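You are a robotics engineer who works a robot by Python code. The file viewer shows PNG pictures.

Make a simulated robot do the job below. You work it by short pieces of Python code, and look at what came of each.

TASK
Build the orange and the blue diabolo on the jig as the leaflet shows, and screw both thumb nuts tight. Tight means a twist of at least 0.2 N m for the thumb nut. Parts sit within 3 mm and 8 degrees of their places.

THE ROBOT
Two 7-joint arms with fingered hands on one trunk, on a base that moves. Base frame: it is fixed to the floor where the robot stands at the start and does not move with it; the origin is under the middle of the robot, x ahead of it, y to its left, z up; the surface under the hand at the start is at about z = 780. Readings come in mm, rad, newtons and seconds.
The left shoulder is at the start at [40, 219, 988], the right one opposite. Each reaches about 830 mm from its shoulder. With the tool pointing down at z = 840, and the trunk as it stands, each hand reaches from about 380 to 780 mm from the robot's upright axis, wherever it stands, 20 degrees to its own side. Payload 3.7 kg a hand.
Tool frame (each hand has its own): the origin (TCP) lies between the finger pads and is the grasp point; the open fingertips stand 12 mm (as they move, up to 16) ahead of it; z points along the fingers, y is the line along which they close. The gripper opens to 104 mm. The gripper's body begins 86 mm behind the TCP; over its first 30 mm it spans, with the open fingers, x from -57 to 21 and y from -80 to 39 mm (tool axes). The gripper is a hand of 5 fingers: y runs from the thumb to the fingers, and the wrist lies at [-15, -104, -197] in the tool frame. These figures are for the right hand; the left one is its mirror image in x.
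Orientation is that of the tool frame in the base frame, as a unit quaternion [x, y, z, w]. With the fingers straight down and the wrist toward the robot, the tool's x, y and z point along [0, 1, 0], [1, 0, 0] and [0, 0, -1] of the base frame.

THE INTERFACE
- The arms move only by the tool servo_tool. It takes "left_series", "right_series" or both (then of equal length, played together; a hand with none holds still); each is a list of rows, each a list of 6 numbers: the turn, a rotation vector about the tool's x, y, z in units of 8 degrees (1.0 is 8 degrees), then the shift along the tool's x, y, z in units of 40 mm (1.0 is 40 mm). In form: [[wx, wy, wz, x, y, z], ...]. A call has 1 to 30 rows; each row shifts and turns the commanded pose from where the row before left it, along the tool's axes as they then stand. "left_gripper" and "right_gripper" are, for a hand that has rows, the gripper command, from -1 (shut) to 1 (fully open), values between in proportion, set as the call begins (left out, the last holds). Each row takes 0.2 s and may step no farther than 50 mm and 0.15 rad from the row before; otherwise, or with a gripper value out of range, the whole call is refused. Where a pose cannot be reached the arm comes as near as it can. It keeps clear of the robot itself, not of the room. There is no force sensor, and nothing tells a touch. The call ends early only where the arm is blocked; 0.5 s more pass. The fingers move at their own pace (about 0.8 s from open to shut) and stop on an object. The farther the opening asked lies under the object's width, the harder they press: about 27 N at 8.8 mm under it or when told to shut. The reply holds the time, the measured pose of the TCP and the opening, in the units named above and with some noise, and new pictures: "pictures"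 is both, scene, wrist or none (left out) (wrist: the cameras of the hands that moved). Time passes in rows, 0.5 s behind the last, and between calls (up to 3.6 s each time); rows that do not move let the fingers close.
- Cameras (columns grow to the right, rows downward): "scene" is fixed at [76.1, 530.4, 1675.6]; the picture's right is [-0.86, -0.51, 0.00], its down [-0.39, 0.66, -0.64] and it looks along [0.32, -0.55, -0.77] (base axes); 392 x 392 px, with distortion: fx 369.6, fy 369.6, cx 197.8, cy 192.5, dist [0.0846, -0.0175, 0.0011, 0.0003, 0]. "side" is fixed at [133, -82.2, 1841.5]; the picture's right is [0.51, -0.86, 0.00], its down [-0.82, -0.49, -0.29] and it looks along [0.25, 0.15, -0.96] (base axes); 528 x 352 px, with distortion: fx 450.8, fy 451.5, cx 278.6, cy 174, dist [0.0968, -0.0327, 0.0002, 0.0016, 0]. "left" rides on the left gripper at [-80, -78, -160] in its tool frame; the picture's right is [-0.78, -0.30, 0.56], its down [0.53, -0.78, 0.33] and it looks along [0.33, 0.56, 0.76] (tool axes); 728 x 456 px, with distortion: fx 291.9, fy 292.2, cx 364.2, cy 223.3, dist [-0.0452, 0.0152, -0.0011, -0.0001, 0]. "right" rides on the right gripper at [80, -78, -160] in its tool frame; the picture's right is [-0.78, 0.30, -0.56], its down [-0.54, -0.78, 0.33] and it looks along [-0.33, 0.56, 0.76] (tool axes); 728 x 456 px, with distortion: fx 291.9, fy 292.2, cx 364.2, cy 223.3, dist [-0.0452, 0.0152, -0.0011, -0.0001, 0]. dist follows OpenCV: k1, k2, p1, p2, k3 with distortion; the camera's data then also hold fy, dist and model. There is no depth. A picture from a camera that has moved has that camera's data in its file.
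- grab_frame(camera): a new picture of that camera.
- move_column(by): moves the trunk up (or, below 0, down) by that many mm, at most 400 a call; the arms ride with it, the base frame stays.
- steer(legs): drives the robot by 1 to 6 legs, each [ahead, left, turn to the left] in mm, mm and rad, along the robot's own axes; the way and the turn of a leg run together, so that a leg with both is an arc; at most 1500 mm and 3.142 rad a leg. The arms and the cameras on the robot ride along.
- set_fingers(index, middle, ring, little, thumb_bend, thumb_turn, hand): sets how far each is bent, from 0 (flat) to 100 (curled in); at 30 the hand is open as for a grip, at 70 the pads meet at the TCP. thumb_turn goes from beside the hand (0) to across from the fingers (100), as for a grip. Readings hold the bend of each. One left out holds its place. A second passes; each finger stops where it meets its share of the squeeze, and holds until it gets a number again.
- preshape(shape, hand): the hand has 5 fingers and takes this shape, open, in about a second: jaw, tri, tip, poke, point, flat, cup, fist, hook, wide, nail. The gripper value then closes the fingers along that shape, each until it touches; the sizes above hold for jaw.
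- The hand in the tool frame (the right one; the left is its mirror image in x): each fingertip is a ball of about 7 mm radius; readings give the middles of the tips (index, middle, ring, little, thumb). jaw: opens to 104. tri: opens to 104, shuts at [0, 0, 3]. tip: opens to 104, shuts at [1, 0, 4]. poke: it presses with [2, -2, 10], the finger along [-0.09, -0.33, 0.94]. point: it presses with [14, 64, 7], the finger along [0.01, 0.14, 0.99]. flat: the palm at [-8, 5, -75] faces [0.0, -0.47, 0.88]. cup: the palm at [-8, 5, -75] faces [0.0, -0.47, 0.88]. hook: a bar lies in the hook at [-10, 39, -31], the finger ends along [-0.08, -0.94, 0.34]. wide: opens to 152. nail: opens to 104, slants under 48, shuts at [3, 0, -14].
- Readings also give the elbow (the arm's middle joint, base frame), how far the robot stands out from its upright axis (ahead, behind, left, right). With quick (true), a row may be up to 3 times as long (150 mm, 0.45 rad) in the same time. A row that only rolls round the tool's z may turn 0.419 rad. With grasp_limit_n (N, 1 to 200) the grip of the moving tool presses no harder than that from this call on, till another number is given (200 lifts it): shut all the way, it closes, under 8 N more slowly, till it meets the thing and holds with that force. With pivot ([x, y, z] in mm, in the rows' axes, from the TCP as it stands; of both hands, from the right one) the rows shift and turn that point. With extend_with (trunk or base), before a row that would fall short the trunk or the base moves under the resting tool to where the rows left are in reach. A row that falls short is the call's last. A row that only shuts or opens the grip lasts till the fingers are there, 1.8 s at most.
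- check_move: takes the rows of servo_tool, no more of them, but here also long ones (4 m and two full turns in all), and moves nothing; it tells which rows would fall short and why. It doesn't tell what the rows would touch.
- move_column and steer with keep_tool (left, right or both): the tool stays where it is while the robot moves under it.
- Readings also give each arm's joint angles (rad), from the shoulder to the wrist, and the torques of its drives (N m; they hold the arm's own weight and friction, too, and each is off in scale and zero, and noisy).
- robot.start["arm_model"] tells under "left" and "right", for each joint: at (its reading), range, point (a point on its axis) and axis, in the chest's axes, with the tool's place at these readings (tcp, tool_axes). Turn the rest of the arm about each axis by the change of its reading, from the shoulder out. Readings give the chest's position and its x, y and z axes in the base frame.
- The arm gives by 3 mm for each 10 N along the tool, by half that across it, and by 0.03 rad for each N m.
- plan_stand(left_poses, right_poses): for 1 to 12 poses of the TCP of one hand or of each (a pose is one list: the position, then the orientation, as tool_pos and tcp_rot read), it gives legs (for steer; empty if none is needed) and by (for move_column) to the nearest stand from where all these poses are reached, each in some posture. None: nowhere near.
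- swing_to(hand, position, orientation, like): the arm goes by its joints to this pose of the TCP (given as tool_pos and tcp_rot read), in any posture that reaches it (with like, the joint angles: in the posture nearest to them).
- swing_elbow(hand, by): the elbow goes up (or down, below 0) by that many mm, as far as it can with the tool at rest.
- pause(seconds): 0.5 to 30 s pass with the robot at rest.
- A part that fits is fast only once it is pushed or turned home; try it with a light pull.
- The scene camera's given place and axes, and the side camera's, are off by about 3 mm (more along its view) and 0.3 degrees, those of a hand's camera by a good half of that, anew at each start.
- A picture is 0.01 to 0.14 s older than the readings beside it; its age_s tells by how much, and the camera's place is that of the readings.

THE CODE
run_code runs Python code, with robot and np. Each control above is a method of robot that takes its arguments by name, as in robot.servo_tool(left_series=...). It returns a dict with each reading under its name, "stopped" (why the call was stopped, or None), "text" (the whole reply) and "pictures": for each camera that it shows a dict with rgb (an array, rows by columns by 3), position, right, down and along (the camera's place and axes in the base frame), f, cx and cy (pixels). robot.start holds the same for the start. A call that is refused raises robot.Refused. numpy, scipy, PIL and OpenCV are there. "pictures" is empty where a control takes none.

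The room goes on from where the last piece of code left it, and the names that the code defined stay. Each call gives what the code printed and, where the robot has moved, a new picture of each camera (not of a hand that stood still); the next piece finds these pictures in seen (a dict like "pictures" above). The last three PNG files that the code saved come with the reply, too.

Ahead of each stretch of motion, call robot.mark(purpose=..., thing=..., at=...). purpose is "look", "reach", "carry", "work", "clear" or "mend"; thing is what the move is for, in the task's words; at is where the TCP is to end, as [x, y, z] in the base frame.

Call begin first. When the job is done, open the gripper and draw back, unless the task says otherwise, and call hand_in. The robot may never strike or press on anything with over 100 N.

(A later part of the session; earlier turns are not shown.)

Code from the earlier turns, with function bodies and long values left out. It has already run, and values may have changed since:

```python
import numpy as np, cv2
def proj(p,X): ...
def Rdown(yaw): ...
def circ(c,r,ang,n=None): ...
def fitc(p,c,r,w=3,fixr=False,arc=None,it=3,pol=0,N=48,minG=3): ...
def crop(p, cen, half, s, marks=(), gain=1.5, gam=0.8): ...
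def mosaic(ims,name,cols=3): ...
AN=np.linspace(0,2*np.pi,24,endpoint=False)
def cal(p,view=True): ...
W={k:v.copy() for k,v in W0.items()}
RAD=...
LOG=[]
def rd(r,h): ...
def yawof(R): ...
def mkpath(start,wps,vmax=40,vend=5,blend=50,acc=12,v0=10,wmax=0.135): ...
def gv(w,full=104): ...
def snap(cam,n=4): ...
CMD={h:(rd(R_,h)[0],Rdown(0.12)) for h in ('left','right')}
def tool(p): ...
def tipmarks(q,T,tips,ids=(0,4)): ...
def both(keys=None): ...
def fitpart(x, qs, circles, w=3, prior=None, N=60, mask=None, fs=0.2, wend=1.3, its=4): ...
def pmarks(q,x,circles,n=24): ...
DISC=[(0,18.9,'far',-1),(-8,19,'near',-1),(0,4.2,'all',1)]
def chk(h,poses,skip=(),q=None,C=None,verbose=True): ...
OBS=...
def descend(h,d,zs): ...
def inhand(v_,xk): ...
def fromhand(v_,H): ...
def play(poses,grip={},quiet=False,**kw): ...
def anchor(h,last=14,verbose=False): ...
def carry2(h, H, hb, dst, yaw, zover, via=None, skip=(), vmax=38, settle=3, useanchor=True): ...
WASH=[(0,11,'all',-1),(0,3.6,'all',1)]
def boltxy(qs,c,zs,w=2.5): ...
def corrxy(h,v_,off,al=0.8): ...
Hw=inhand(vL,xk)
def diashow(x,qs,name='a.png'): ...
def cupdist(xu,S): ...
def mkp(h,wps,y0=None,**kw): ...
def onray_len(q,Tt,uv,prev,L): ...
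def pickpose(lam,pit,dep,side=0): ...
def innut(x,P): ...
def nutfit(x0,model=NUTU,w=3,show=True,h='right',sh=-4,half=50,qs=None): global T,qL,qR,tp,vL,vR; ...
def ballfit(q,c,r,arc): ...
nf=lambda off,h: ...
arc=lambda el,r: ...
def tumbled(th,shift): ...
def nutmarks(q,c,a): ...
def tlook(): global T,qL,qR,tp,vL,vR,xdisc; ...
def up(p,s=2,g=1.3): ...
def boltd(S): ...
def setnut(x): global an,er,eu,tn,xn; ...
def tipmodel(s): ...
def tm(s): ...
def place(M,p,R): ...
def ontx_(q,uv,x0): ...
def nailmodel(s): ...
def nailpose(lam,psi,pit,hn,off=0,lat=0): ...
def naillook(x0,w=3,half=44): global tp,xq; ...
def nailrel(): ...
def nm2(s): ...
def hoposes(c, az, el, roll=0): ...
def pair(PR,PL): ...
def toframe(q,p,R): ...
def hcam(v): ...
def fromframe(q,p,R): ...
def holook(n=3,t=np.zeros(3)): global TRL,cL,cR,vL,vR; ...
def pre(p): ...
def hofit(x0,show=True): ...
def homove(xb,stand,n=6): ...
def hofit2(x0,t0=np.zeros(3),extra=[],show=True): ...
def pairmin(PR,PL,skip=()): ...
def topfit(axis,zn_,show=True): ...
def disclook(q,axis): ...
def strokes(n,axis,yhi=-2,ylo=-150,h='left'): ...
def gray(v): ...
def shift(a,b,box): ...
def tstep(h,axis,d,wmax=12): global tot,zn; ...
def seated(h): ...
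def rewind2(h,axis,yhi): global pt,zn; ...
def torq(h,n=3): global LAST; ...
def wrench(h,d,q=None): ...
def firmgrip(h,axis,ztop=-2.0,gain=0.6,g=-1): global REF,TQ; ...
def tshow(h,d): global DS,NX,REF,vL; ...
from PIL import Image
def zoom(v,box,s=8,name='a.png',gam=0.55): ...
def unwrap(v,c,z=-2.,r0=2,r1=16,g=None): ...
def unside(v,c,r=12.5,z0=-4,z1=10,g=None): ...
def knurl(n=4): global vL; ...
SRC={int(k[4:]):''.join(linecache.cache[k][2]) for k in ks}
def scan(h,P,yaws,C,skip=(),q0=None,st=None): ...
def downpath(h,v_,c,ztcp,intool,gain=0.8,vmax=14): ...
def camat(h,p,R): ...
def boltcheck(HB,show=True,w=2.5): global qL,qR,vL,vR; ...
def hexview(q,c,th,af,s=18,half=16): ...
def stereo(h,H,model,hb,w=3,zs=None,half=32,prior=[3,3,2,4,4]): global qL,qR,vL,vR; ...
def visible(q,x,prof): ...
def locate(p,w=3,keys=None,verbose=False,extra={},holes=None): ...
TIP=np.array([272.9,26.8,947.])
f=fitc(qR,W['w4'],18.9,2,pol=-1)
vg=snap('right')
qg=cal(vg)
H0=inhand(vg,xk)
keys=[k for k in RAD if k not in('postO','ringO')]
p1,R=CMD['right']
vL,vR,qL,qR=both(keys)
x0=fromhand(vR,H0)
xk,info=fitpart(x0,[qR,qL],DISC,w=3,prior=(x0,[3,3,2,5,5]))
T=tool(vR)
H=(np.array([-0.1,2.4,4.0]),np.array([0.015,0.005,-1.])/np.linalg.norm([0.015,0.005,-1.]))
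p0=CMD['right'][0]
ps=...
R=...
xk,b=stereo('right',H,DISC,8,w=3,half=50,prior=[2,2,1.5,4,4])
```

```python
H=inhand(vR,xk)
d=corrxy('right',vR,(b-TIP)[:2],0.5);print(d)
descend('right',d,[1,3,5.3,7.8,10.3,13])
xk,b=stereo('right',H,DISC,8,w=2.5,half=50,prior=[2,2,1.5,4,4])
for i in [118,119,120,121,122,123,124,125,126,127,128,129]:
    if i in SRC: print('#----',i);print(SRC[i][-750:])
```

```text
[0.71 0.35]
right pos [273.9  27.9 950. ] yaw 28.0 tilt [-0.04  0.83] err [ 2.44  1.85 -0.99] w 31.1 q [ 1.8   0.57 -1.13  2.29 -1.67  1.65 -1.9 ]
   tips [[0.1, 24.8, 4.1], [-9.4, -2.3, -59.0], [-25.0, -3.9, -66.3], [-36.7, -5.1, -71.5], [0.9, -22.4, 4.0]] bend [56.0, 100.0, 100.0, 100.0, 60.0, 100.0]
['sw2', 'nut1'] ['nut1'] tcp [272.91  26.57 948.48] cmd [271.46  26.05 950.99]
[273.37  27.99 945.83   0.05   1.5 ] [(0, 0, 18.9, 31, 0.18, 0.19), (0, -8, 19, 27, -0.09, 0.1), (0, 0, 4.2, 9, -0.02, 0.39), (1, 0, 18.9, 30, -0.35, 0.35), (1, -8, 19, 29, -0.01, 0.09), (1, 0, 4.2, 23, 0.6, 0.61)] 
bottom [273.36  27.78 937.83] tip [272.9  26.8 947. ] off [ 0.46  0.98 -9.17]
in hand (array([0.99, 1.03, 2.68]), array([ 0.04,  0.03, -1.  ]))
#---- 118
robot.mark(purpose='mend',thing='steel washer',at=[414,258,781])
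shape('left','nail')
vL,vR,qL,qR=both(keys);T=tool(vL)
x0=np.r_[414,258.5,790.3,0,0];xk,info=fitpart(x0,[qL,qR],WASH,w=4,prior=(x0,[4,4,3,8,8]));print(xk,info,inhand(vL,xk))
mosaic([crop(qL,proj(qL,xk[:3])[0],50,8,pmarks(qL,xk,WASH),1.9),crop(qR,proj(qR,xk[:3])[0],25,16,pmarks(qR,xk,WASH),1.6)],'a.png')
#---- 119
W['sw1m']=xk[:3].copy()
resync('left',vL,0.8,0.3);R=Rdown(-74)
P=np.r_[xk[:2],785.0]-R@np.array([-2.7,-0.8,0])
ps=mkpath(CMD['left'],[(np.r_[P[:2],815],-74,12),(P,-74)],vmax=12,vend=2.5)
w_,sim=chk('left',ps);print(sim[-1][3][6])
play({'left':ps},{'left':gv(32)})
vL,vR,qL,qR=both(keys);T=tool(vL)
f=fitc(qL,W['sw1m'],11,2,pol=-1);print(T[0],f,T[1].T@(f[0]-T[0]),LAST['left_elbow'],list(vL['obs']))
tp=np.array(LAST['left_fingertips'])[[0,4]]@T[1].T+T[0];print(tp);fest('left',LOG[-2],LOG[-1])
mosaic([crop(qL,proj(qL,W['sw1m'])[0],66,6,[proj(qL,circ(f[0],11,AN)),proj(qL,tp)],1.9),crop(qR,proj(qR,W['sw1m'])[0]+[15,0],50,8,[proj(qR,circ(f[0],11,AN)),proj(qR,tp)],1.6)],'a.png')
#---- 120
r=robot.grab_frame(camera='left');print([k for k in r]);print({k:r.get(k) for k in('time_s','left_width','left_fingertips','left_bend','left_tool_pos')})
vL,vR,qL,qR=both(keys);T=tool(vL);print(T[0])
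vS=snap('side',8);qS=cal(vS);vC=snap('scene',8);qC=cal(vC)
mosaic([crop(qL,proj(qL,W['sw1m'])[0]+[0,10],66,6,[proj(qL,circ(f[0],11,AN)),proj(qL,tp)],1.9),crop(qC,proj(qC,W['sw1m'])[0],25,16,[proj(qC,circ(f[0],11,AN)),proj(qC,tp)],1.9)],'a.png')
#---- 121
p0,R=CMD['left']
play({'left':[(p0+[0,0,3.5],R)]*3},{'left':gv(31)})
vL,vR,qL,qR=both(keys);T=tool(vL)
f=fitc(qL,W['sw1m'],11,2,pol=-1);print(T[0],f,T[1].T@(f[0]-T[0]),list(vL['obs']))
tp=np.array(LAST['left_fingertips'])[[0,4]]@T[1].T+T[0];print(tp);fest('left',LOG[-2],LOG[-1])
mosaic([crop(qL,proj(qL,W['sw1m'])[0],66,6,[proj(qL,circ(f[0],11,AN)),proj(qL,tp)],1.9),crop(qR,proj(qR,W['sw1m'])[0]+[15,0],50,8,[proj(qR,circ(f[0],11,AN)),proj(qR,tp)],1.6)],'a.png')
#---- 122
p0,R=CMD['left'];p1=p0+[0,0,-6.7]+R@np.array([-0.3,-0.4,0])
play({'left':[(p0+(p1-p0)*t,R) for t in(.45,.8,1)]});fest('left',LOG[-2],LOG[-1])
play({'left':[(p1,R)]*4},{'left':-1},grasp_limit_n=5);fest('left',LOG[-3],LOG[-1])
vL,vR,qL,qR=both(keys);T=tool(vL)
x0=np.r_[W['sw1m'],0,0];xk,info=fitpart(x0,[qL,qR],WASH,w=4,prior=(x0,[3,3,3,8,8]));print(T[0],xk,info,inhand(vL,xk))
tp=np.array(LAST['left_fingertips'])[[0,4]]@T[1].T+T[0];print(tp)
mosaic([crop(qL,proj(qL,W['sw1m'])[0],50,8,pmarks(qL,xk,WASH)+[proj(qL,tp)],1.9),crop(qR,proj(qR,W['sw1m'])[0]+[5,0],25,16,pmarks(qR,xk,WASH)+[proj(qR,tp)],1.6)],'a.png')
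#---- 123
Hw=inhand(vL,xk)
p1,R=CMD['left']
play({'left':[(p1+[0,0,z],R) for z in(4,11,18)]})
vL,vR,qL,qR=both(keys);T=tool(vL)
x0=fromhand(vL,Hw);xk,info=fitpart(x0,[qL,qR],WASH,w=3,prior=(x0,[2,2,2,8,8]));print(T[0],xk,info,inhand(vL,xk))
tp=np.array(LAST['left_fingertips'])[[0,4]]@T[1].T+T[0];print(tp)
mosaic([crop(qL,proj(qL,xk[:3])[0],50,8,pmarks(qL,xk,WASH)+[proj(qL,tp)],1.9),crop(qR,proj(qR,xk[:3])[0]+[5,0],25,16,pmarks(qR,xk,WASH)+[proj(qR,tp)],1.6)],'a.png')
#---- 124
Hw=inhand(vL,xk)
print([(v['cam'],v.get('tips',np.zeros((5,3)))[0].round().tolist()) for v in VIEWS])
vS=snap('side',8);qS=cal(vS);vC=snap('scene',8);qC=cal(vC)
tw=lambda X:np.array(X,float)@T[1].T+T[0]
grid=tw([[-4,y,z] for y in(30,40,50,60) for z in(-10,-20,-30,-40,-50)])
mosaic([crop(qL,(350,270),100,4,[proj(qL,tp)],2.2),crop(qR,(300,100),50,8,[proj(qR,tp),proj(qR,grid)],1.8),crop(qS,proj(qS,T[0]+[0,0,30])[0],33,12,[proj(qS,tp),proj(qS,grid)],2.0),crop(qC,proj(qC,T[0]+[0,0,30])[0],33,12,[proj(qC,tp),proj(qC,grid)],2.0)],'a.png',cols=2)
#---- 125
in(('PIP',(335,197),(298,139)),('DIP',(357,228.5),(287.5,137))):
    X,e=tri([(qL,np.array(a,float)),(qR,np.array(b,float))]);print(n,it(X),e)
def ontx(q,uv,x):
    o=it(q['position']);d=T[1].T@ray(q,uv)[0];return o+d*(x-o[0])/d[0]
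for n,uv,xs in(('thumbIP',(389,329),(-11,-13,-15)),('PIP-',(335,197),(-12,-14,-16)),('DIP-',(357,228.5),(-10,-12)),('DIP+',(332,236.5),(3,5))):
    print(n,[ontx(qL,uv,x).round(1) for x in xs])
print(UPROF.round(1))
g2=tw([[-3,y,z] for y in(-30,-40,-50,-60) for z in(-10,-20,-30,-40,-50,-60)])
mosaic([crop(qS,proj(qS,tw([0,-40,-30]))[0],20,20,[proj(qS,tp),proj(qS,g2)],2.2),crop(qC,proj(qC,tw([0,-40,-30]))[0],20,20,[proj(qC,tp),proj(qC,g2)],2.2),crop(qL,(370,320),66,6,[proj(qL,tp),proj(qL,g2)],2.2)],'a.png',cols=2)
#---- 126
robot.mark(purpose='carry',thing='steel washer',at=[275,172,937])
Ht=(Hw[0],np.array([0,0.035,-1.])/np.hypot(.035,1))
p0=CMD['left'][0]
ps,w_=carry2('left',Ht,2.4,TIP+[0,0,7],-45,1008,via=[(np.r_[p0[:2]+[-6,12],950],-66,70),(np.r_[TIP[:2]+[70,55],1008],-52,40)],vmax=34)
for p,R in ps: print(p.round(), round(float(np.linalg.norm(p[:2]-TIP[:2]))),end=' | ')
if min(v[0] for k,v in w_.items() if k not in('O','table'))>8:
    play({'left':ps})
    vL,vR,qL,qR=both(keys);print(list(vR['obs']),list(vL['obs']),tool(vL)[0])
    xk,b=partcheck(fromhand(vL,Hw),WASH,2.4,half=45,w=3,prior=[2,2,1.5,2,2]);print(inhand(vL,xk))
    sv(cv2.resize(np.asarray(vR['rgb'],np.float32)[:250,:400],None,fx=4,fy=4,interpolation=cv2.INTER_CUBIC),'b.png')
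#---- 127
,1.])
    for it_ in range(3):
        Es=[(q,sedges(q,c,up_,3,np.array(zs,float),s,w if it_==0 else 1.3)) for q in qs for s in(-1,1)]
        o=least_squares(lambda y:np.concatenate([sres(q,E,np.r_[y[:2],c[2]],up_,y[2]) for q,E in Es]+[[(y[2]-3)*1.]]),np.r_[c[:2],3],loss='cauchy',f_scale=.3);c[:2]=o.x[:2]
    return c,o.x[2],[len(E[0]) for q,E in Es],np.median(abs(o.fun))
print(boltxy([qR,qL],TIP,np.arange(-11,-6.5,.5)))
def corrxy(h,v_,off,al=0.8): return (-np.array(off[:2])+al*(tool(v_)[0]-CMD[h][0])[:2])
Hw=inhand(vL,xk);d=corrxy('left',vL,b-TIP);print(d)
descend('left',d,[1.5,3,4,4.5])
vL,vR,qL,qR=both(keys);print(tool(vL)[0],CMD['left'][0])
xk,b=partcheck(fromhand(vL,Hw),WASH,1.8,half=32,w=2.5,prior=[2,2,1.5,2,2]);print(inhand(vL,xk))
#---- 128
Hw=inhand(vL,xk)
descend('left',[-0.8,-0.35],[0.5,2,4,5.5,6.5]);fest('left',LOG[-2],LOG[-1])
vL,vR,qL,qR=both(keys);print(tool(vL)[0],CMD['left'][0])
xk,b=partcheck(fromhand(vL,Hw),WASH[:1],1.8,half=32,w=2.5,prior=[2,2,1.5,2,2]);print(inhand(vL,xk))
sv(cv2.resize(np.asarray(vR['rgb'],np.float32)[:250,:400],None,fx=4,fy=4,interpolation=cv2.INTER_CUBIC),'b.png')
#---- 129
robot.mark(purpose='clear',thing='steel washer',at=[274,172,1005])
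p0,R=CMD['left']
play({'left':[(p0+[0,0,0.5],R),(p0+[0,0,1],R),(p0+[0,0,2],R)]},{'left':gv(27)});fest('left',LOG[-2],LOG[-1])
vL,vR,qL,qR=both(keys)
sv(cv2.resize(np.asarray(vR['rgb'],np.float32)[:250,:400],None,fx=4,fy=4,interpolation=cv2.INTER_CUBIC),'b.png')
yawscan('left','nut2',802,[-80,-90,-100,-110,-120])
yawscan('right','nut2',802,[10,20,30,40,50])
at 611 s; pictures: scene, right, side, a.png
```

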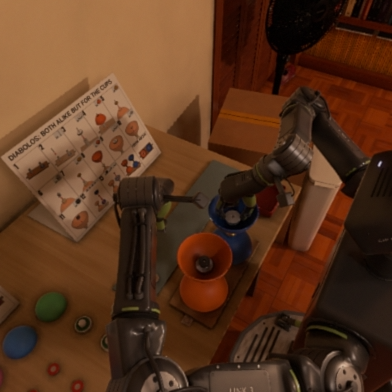

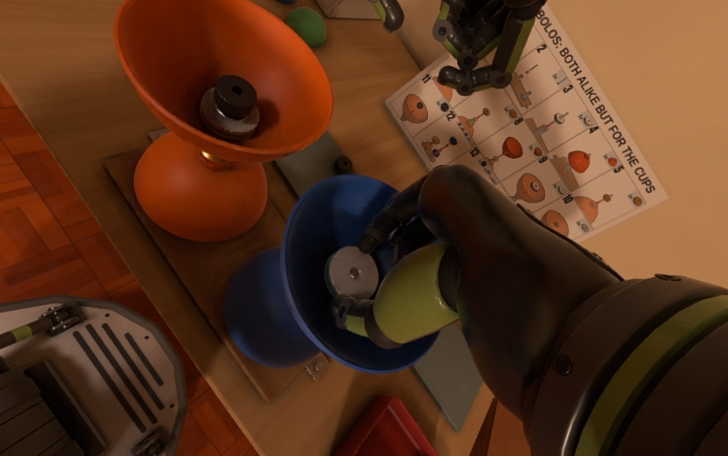

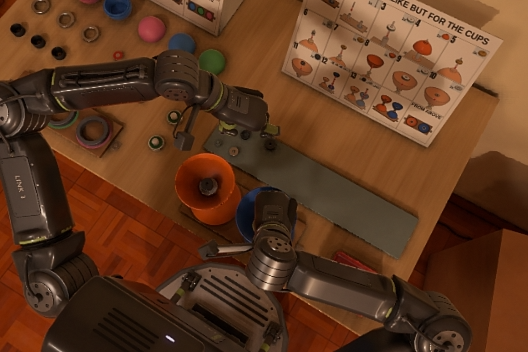

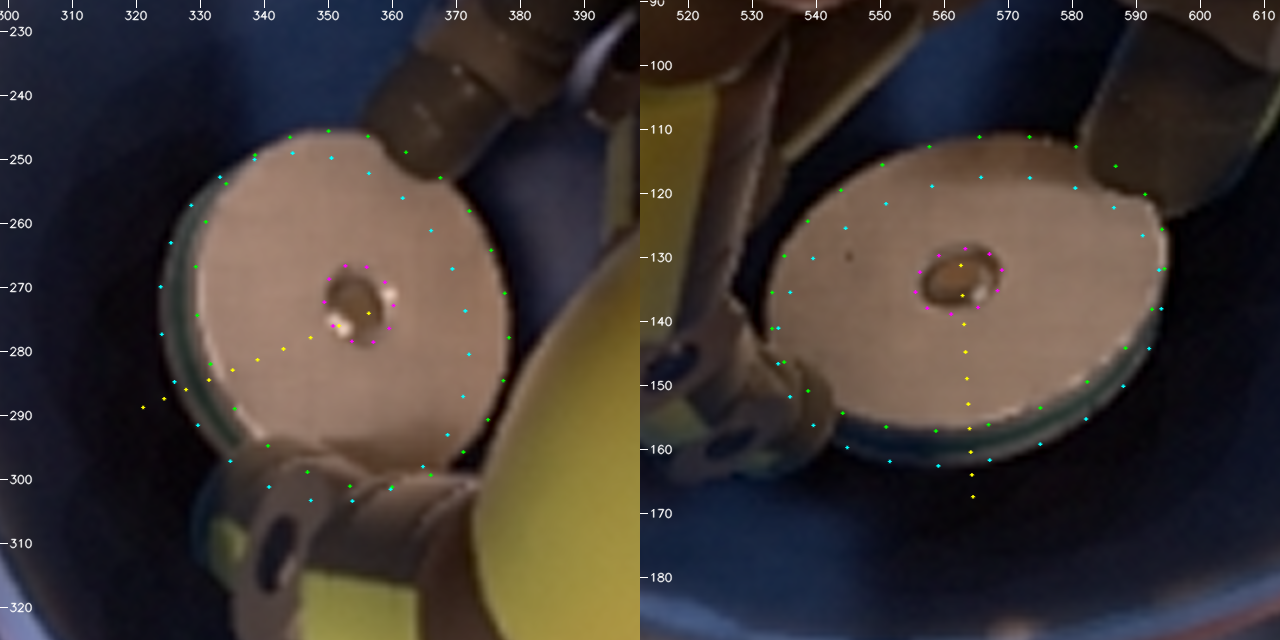

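```python
for l in LOG:
    if 174<l['time_s']<205 : print(round(l['time_s'],1),l['left_tool_pos'],round(yawof(rd(l,'left')[1])),l['left_width'],l['left_fingertips'][0],l['left_fingertips'][4],l['left_bend'])
for i in [113,114,115,116,117]:
    if i in SRC: print('#----',i);print(SRC[i][-600:])
print(Hw)
```

```text
175.0 [400.2, 249.2, 845.4] -62 33.8 [0.5, 23.4, 3.9] [-0.2, -24.3, 3.1] [57.0, 93.0, 95.0, 96.0, 57.0, 100.0]
176.4 [400.3, 247.8, 800.8] -62 33.8 [0.5, 23.4, 3.9] [-0.2, -24.3, 3.1] [57.0, 93.0, 95.0, 96.0, 57.0, 100.0]
178.5 [398.2, 247.2, 801.8] -62 17.1 [-0.5, 14.6, 3.8] [0.1, -17.9, 2.9] [63.0, 98.0, 100.0, 100.0, 62.0, 100.0]
179.8 [397.9, 248.4, 823.3] -62 11.4 [-1.1, 9.8, 3.6] [0.2, -14.1, 2.0] [67.0, 95.0, 97.0, 98.0, 64.0, 100.0]
180.9 [398.0, 248.3, 823.3] -62 93.3 [0.2, 56.4, 2.5] [-0.1, -56.9, 2.2] [32.0, 93.0, 95.0, 96.0, 33.0, 98.0]
182.5 [419.3, 259.4, 784.5] -74 37.1 [-2.8, 22.9, -14.2] [-1.0, -28.7, -13.5] [70.0, 93.0, 95.0, 96.0, 41.0, 100.0]
183.4 [420.6, 257.1, 786.3] -74 31.4 [-2.8, 22.9, -14.2] [-2.1, -22.9, -15.5] [70.0, 93.0, 95.0, 96.0, 50.0, 100.0]
184.2 [418.2, 258.7, 782.6] -74 31.3 [-2.8, 22.9, -14.2] [-2.1, -22.9, -15.5] [70.0, 93.0, 95.0, 96.0, 50.0, 100.0]
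186.8 [418.3, 258.5, 782.9] -74 14.4 [-3.4, 15.1, -13.6] [-2.7, -16.9, -13.5] [73.0, 100.0, 100.0, 100.0, 50.0, 100.0]
187.7 [419.1, 258.7, 799.8] -74 14.3 [-2.9, 14.1, -13.3] [-2.7, -16.9, -13.5] [73.0, 100.0, 100.0, 100.0, 50.0, 100.0]
191.4 [275.9, 170.3, 948.6] -45 14.2 [-3.0, 15.1, -13.4] [-2.4, -16.9, -14.1] [73.0, 100.0, 100.0, 100.0, 50.0, 100.0]
192.3 [274.2, 173.1, 943.0] -45 14.3 [-3.0, 15.1, -13.4] [-3.0, -17.6, -14.3] [73.0, 100.0, 100.0, 100.0, 50.0, 100.0]
193.8 [275.1, 171.7, 938.0] -45 14.3 [-3.0, 15.1, -13.4] [-3.0, -17.6, -14.3] [73.0, 100.0, 100.0, 100.0, 50.0, 100.0]
195.5 [273.9, 172.1, 938.9] -45 28.1 [-2.2, 19.8, -14.0] [-2.1, -19.7, -15.7] [71.0, 93.0, 95.0, 96.0, 50.0, 100.0]
199.6 [455.7, 81.2, 856.7] -105 27.4 [-1.7, 20.5, -14.5] [-2.2, -20.8, -16.1] [71.0, 93.0, 95.0, 96.0, 50.0, 100.0]
200.5 [455.7, 81.2, 856.8] -105 94.6 [-7.0, 54.6, 3.3] [-2.0, -58.4, 2.6] [32.0, 36.0, 95.0, 96.0, 33.0, 96.0]
202.5 [456.0, 84.2, 801.4] -105 34.7 [-7.9, 23.7, 3.6] [0.2, -22.6, 3.0] [57.0, 57.0, 96.0, 96.0, 58.0, 100.0]
204.0 [455.9, 84.2, 801.5] -105 19.6 [-8.6, 16.5, 4.1] [-0.5, -16.4, 2.3] [62.0, 62.0, 98.0, 99.0, 63.0, 100.0]
#---- 113
W['disc2O']=xk[:3].copy()
WASH=[(0,11,'all',-1),(0,3.6,'all',1)]
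vS=snap('side');qS=cal(vS);vC=snap('scene');qC=cal(vC)
for k in('sw1','sw2'):
    x0=np.r_[W[k],0,0];xw,info=fitpart(x0,[qL,qR,cal(vL2)],WASH,w=2,prior=(x0,[3,3,3,1,1]));print(k,xw,info)
    if k=='sw1': xw1=xw
mosaic([crop(q,proj(q,xw1[:3])[0],h_,400/h_,pmarks(q,xw1,WASH),1.8) for q,h_ in((qR,20),(qC,14))]+[crop(q,proj(q,xw[:3])[0],h_,400/h_,[],1.8) for q,h_ in((qR,14),(qL,25))],'a.png',cols=2)
#---- 114
[xw1[:2],798.4];W['sw2']=np.r_[xw[:2],798.4]
f=fitc(qL,W['sw1'],11,2);print(f)
r=pick_down('left',vL,f[0],800.3,[0.0,-1.0])
vL=snap('left');locate(vL,keys=keys,verbose=True);qL=cal(vL);T=tool(vL)
f=fitc(qL,W['sw1'],11,2,pol=-1);print(T[0],f,T[1].T@(f[0]-T[0]),LAST['left_elbow'])
tp=np.array(LAST['left_fingertips'])[[0,4]]@T[1].T+T[0];print(tp);fest('left',LOG[-2],LOG[-1])
vR=snap('right');locate(vR,keys=keys);qR=cal(vR)
mosaic([crop(qL,proj(qL,W['sw1'])[0],50,8,[proj(qL,circ(f[0],11,AN)),proj(qL,tp)],1.6),crop(qR,proj(qR,W['sw1'])[0],40,10,[proj(qR,circ(f[0],11,AN)),proj(qR,tp)],1.6)],'a.png')
#---- 115
del RAD['sw1'];keys=[k for k in RAD if k!='postO']
Hw=(np.array([0,-1.2,1.5]),np.array([0,0,-1.]))
vg=close_lift('left',[-0.5,-0.2,0],5,'steel washer',[273,171,946],n=4,lift=(3,8,15,22))
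vL,vR,qL,qR=both(keys);T=tool(vL)
x0=fromhand(vL,Hw);xk,info=fitpart(x0,[qL,qR],WASH,w=3,prior=(x0,[2,2,2,8,8]));print(xk,info,inhand(vL,xk))
tp=np.array(LAST['left_fingertips'])[[0,4]]@T[1].T+T[0]
mosaic([crop(cal(vg),proj(qL,xk[:3])[0],40,8,[],1.9),crop(qL,proj(qL,xk[:3])[0],40,8,pmarks(qL,xk,WASH)+[proj(qL,tp)],1.9),crop(qR,proj(qR,xk[:3])[0],32,10,pmarks(qR,xk,WASH)+[proj(qR,tp)],1.6)],'a.png')
#---- 116
vL,vR,qL,qR=both(keys);vS=snap('side',8);qS=cal(vS);vC=snap('scene',8);qC=cal(vC)
c=np.r_[W['sw1'][:2]+[10,0],790]
mosaic([crop(q,proj(q,c)[0],h_,400/h_,[proj(q,W['sw1'])],g) for q,h_,g in((qL,50,2.0),(qR,32,1.6),(qS,16,2.2),(qC,20,1.8))],'a.png',cols=2)
#---- 117
X,e=tri([(qL,np.array([381,301.])),(qR,np.array([274,127.5]))]);print(X,e,proj(qS,X))
for z in(789,792,795,798): print(z,onz(qL,(381,301),z),onz(qR,(274,127.5),z),onz(qS,(216.5,136.5),z))
T=tool(vL);print(T[0],np.array(LAST['left_fingertips'])[[0,4]]@T[1].T+T[0])
for r in LOG[-4:]: print(r['time_s'],r['left_width'],r['left_bend'],r['left_tool_pos'])
(array([-2.64, -0.23, -7.52]), array([-0.  ,  0.02, -1.  ]))
at 611 s; pictures: none, as the robot has not moved
```

```python
p0,R=CMD['right'];p1=p0+[-0.3,-0.6,-4.5]
down=[(p0+[-0.3,-0.6,-2.2],R),(p1,R)]
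ROBS=(np.array([348,-118,968.]),45)
upp=[(p1,R)]*2+mkpath((p1,R),[(p1+[0,0,62],R,20),(np.r_[ROBS[0][:2]+[-14,28],1008],42,40),ROBS],vmax=36,vend=3)
CMD['left']=anchor('left')
Ph=np.r_[W['sw2'][:2],818]-Rdown(-92)@[-2.8,-0.8,0]
pl=mkpath(CMD['left'],[(np.r_[Ph[:2]+[8,4],975],-92,50),(Ph,-92)],vmax=32,vend=3)
print([p.round().tolist() for p,R_ in upp]);w_,sim=chk('left',pl);assert min(v[0] for v in w_.values())>15
play({'right':down},quiet=True)
n=max(len(pl),len(upp));upp=upp+[upp[-1]]*(n-len(upp));pl=[CMD['left']]*(n-len(pl))+pl
d,st=pairmin(upp,pl,skip=('B',));assert d>15 and st<.15
robot.mark(purpose='reach',thing='steel washer for the blue diabolo',at=[402,203,789])
play({'right':upp,'left':pl},{'right':gv(43),'left':gv(31)})
vL,vR,qL,qR=both(keys);print(list(vR['obs']),vR['hull'],list(vL['obs']),vL['hull'],tool(vL)[0])
f=fitc(qL,W['sw2'],11,2.5,pol=-1);T=tool(vL);print(f,T[1].T@(f[0]-T[0]))
x0=np.r_[TIP[:2],934.2,0,0];xk,info=fitpart(x0,[qR,cal(snap('side',4))],DISC[:1],w=3,prior=(x0,[.7,.7,3,1,1]));print(xk,info)
mosaic([crop(qR,proj(qR,TIP)[0],60,7,pmarks(qR,xk,DISC[:1])+[proj(qR,TIP)],1.6),crop(qL,(380,285),60,7,tipmarks(qL,T,vL['tips'])+[proj(qL,circ(f[0],11,AN))],1.8)],'a.png')
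```

```text
[[271.0, 25.0, 946.0], [271.0, 25.0, 946.0], [271.0, 25.0, 961.0], [271.0, 25.0, 986.0], [280.0, 9.0, 1008.0], [296.0, -20.0, 1008.0], [312.0, -50.0, 1008.0], [327.0, -77.0, 1006.0], [337.0, -97.0, 996.0], [343.0, -108.0, 982.0], [346.0, -115.0, 973.0], [348.0, -118.0, 968.0]]
left rows 11 ikerr 0.0 margin 0.56 {'O': (39, 10, 44), 'arm': (97,), 'B': (115, 6, 37), 'table': (127, 10, 5)}
rows 12 arms 99 R 67 O L 39 O margins 0.14 0.56 ik 0.0 steps [0.06 0.13]
right pos [ 347.2 -119.3  966.6] yaw 44.7 tilt [ 0.02 -0.26] err [-0.8 -1.3 -1.4] w 41.9 q [ 1.58  0.99 -0.93  2.03 -1.45  1.52 -2.85]
   tips [[-0.7, 28.7, 3.8], [-9.6, -3.9, -47.5], [-24.7, -6.8, -55.6], [-35.8, -7.8, -61.9], [-0.4, -30.3, 4.0]] bend [53.0, 93.0, 95.0, 96.0, 55.0, 100.0]
left pos [403.6 201.6 818.4] yaw -91.9 tilt [-0.11  0.  ] err [ 1.76 -1.03  0.4 ] w 30.7 q [ 1.74  0.83 -1.72  1.64  2.18 -1.11 -0.93]
   tips [[-1.2, 23.2, -13.5], [8.6, -4.6, -47.4], [24.7, -6.9, -54.9], [36.3, -7.9, -60.7], [-2.5, -24.5, -14.7]] bend [70.0, 93.0, 95.0, 96.0, 50.0, 100.0]
['nut1'] {'Blow': 47, 'Bup': 43} ['nut1'] {'Olow': 60, 'Blow': 27} [402.52 201.17 818.09]
(array([398.99, 202.93, 798.4 ]), np.float64(11.068188778961867), np.float64(0.20470801693822044), 48) [-3.59 -1.6  19.7 ]
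[272.55  27.32 933.08   0.1   -0.45] [(0, 0, 18.9, 36, 0.01, 0.09), (1, 0, 18.9, 36, -0.01, 0.08)]
at 615 s; pictures: scene, right, left, side, a.png
```

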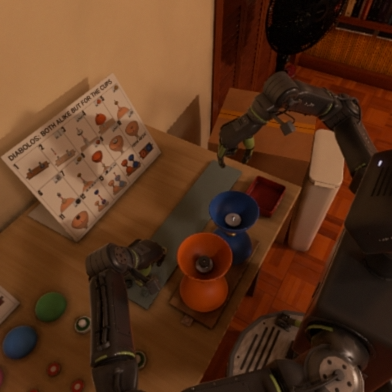

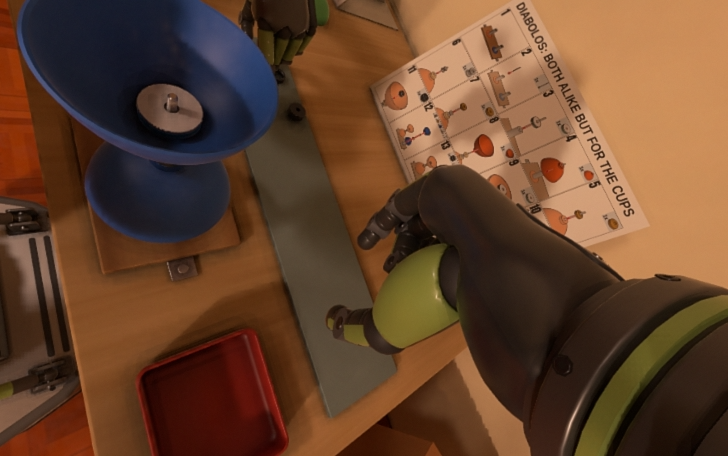

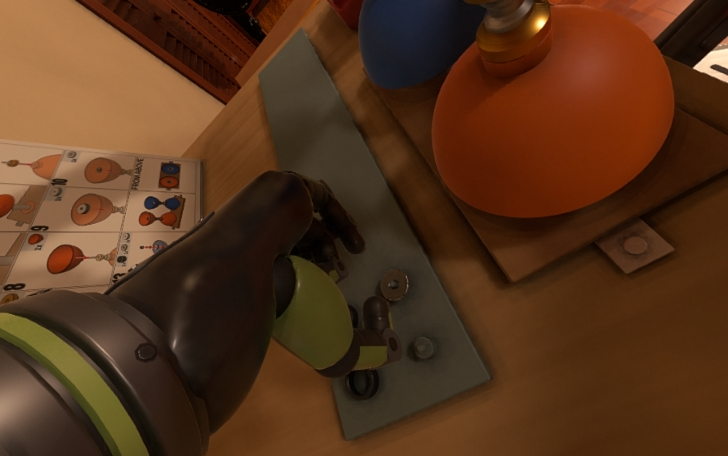

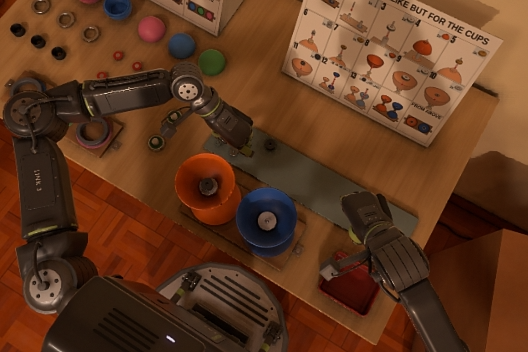

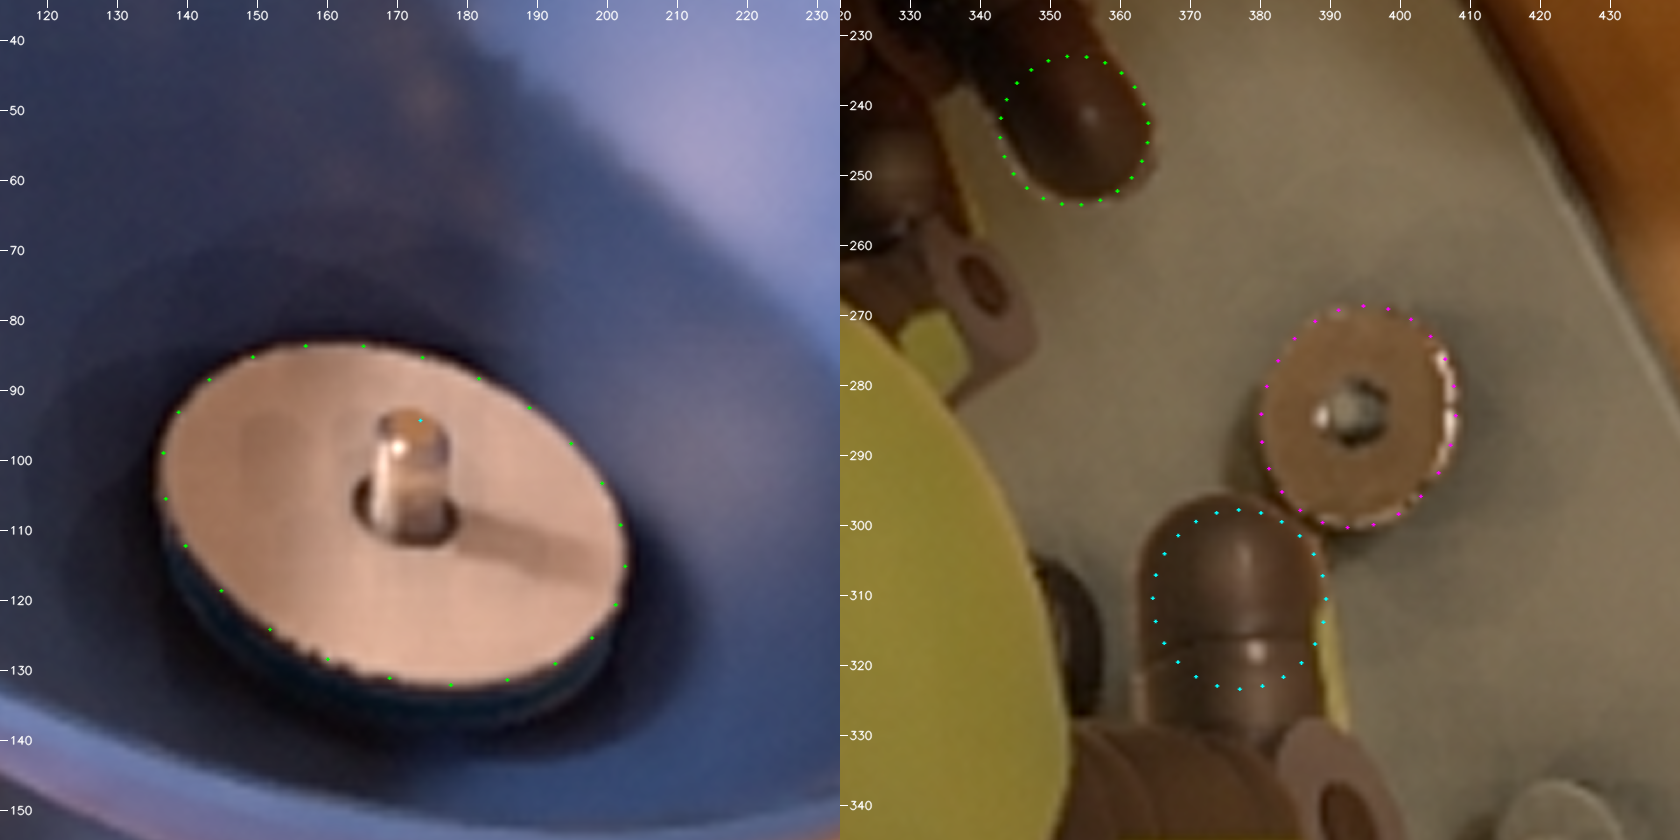

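```python
csw=f[0].copy()
play({'left':downpath('left',vL,csw,788.8,[-2.8,-0.8],gain=0.4,vmax=10)})
vL=snap('left');locate(vL,keys=keys,verbose=True);qL=cal(vL);T=tool(vL)
f=fitc(qL,W['sw2'],11,2,pol=-1);ct=T[1].T@(f[0]-T[0]);print(T[0],CMD['left'][0],f,ct)
mosaic([crop(qL,(370,280),45,9,tipmarks(qL,T,vL['tips'])+[proj(qL,circ(f[0],11,AN))],2.2)],'a.png')
```

```text
left pos [403.3 201.2 789.1] yaw -91.9 tilt [-0.11  0.12] err [ 1.54 -0.83  0.3 ] w 30.7 q [ 1.68  0.83 -1.72  1.65  2.15 -1.06 -0.95]
   tips [[-1.2, 23.2, -13.5], [8.6, -4.6, -47.4], [24.7, -6.9, -54.9], [36.3, -7.9, -60.7], [-2.5, -24.5, -14.7]] bend [70.0, 93.0, 95.0, 96.0, 50.0, 100.0]
locate left [ 0.3  -0.67 -1.82  2.59 -0.56 -0.9 ] {} {'Olow': (53, -0.05), 'Blow': (16, -0.23)}
[401.84 200.96 788.75] [401.76 202.03 788.8 ] (array([398.54, 203.29, 798.4 ]), np.float64(11.08148443364678), np.float64(0.20223688121601582), 46) [-3.39 -2.21 -9.64]
at 617 s; pictures: scene, left, side, a.png
```

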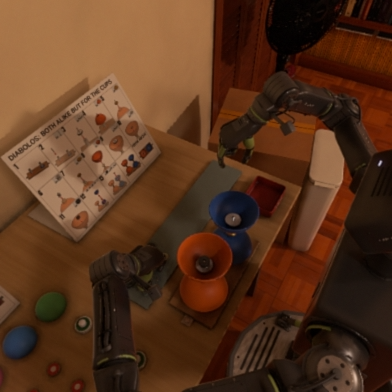

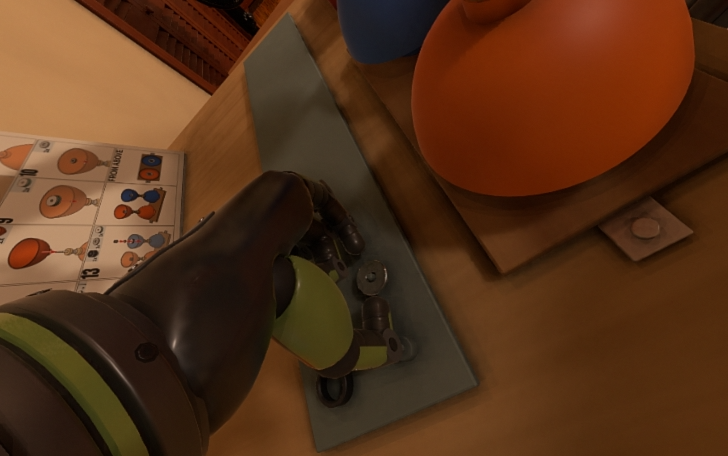

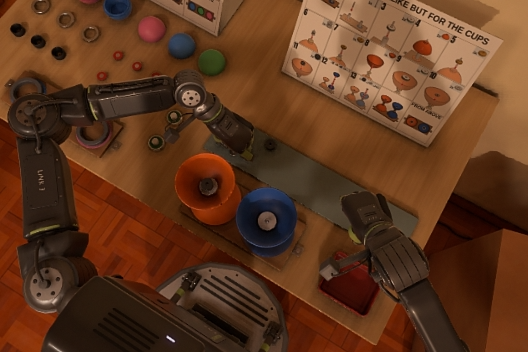

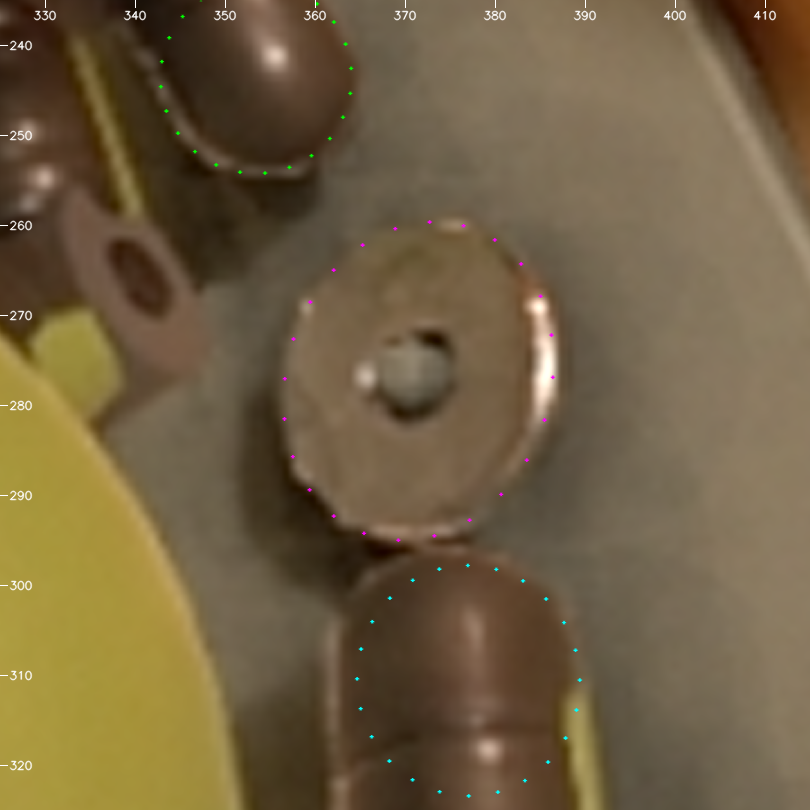

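```python
p0,R=CMD['left'];p1=p0+R@np.array([-0.4,-0.6,0])
play({'left':[(p1,R)]*5},{'left':-1},grasp_limit_n=5)
vL=snap('left');locate(vL,keys=[],verbose=True);qL=cal(vL);T=tool(vL)
x0=np.r_[f[0],0,0];xk,info=fitpart(x0,[qL],WASH,w=3,prior=(x0,[3,3,.3,4,4]));Hw=inhand(vL,xk);print(T[0],xk,info,Hw)
mosaic([crop(qL,(370,280),45,9,tipmarks(qL,T,vL['tips'])+pmarks(qL,xk,WASH),2.2)],'a.png')
```

```text
left pos [402.1 201.2 788.8] yaw -91.9 tilt [-0.11  0.  ] err [ 0.72 -1.45  0.  ] w 15.4 q [ 1.68  0.84 -1.72  1.65  2.15 -1.06 -0.95]
   tips [[-2.8, 13.8, -13.1], [8.8, -3.6, -56.7], [24.5, -6.2, -62.1], [36.1, -5.7, -69.7], [-2.8, -17.5, -15.5]] bend [73.0, 99.0, 100.0, 100.0, 50.0, 100.0]
locate left [-0.04 -0.44 -0.65  0.93 -0.71 -1.07] {} {'Olow': (54, -0.06), 'Blow': (15, -0.14)}
[401.25 201.06 789.45] [397.96 202.79 798.39  -0.84   0.68] [(0, 0, 11, 32, -0.01, 0.25), (0, 0, 3.6, 21, 0.19, 0.23)] (array([-3.36, -1.61, -8.93]), array([-0.02, -0.01, -1.  ]))
at 619 s; pictures: scene, left, side, a.png
```

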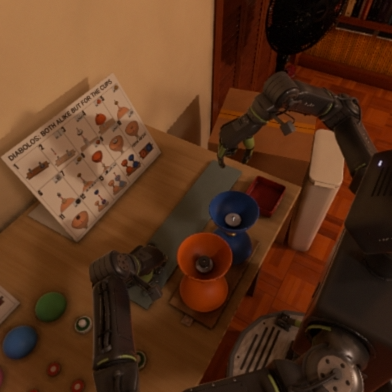

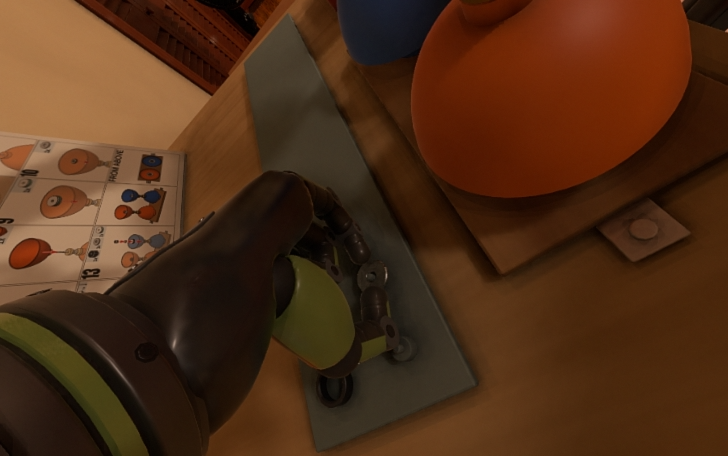

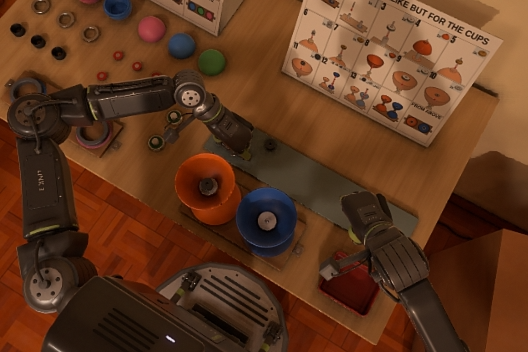

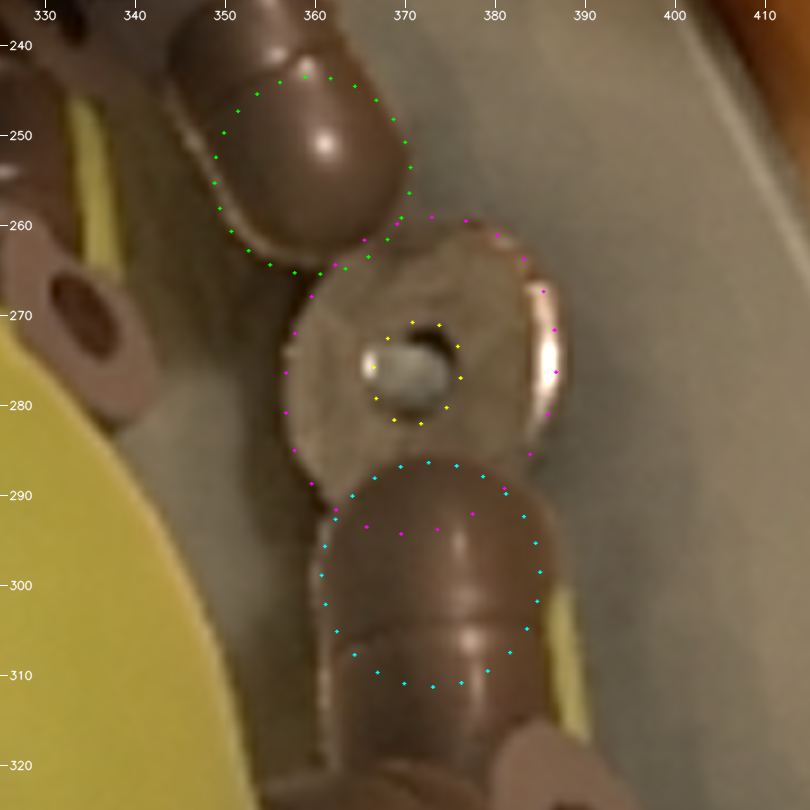

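```python
del RAD['sw2'];keys=[k for k in RAD if k not in('postO','ringO')]
robot.mark(purpose='carry',thing='steel washer onto the blue bolt',at=[275,29,937])
p1,R=CMD['left'];p1=p1+[0,-0.9,0]
play({'left':[(p1+[0,0,z],R) for z in(2.5,7,13,18)]})
vL,vR,qL,qR=both(keys);T=tool(vL)
x0=fromhand(vL,Hw);xk,info=fitpart(x0,[qL],WASH,w=3,prior=(x0,[2,2,.5,6,6]));print(T[0],xk,info,inhand(vL,xk))
mosaic([crop(qL,(370,280),45,9,tipmarks(qL,T,vL['tips'])+pmarks(qL,xk,WASH),2.2)],'a.png')
```

```text
left pos [401.3 202.4 805.9] yaw -91.9 tilt [-0.11  0.  ] err [-0.08  0.65 -0.9 ] w 15.3 q [ 1.74  0.83 -1.75  1.65  2.19 -1.09 -0.94]
   tips [[-2.8, 13.8, -13.1], [8.8, -3.6, -56.7], [25.0, -5.4, -64.1], [36.1, -5.7, -69.7], [-2.8, -17.5, -15.5]] bend [73.0, 99.0, 100.0, 100.0, 50.0, 100.0]
[401.43 201.4  806.47] [398.35 203.28 815.43  -1.72   0.64] [(0, 0, 11, 23, -0.07, 0.26), (0, 0, 3.6, 13, 0.16, 0.47)] (array([-3.16, -1.76, -8.96]), array([-0.03, -0.01, -1.  ]))
at 620 s; pictures: scene, left, side, a.png
```

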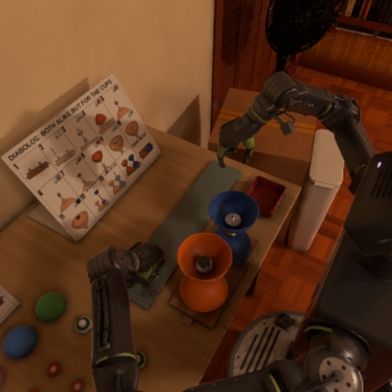

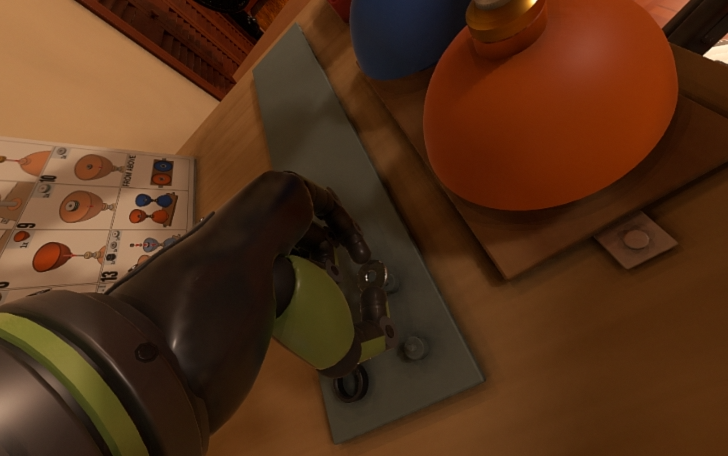

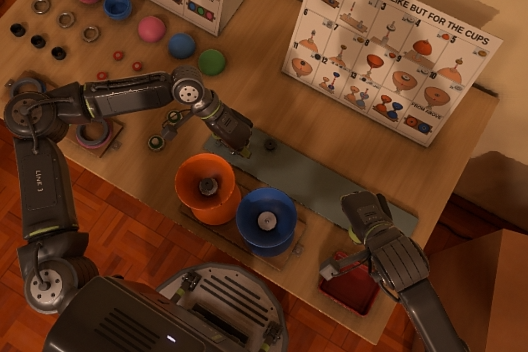

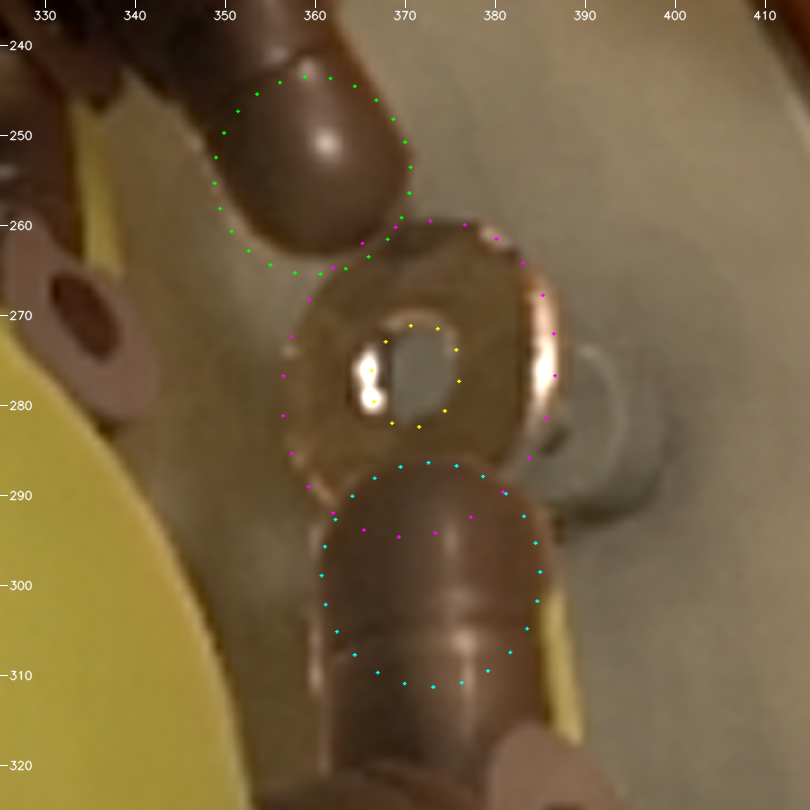

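```python
Hw=(np.array([-3.2,-1.7,-8.9]),np.array([0,0,-1.]))
Ht=(Hw[0],np.array([0,0.035,-1.])/np.hypot(.035,1))
p0=CMD['left'][0]
ps,w_=carry2('left',Ht,2.0,TIP+[0,0,6],-45,1005,via=[(np.r_[p0[:2]+[4,-6],975],-88,65),(np.r_[TIP[:2]+[85,42],1005],-56,45)],vmax=32,settle=2)
for p,R in ps: print(p.round(), round(float(np.linalg.norm(p[:2]-TIP[:2]))),round(float(np.linalg.norm(p[:2]-OBS['O'][0]))),end=' | ')
assert min(v[0] for k,v in w_.items() if k not in('B','table'))>15
play({'left':ps})
xk,b=stereo('left',Hw,WASH,1.8,w=3,half=40,prior=[2,2,1.5,2,2]);print(vL['hull'],vR['hull'])
print(boltxy([qR,qL],TIP,np.arange(-11,-3.5,.5)))
Image.fromarray(zoom(vR,(40,0,320,200),4,None)).save('b.png')
```

```text
left rows 18 ikerr 0.0 margin 0.36 {'B': (-4, 17, 40), 'O': (36, 16, 40), 'arm': (83,), 'table': (132, 0, 5)}
[401. 201. 822.] 217 133 | [402. 200. 849.] 216 133 | [403. 199. 880.] 216 134 | [404. 198. 911.] 215 135 | [403. 192. 942.] 211 133 | [398. 176. 968.] 195 126 | [389. 152. 984.] 170 118 | [378. 123. 992.] 143 116 | [367.  95. 999.] 116 121 | [ 348.   70. 1003.] 87 126 | [ 324.   52. 1005.] 56 130 | [ 296.   37. 1004.] 25 135 | [278.  28. 988.] 5 142 | [277.  28. 968.] 4 143 | [277.  28. 955.] 4 143 | [277.  28. 948.] 4 143 | [277.  28. 947.] 4 143 | [277.  28. 946.] 4 143 | left pos [274.7  26.3 946.5] yaw -45.2 tilt [ 1.25 -1.22] err [-1.88 -1.34  0.34] w 15.3 q [ 2.51  0.42 -1.93  2.16  1.77 -0.76  0.98]
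   tips [[-2.8, 13.8, -13.1], [8.8, -3.6, -56.7], [25.0, -5.4, -64.1], [36.1, -5.7, -69.7], [-2.8, -17.5, -15.5]] bend [73.0, 99.0, 100.0, 100.0, 50.0, 100.0]
[] ['nut1'] tcp [276.19  26.29 946.36] cmd [276.58  27.64 946.16]
[272.91  25.1  954.91  -1.24  -0.5 ] [(0, 0, 11, 40, -0.01, 0.19), (0, 0, 3.6, 18, 0.25, 0.55), (1, 0, 11, 29, -0.02, 0.17), (1, 0, 3.6, 19, 0.6, 0.6)] 
bottom [272.94  25.11 953.11] tip [272.9  26.8 947. ] off [ 0.04 -1.69  6.11]
in hand (array([-3.11, -1.19, -8.61]), array([-0.01,  0.02, -1.  ]))
{'Olow': 29, 'Oup': 14, 'Blow': 38, 'Bup': 35} {'Blow': 47, 'Bup': 34}
(array([272.64,  25.47, 947.  ]), np.float64(3.1428047471387845), [10, 12, 12, 8], np.float64(0.26505716318002825))
at 625 s; pictures: scene, left, side, a.png, b.png
```

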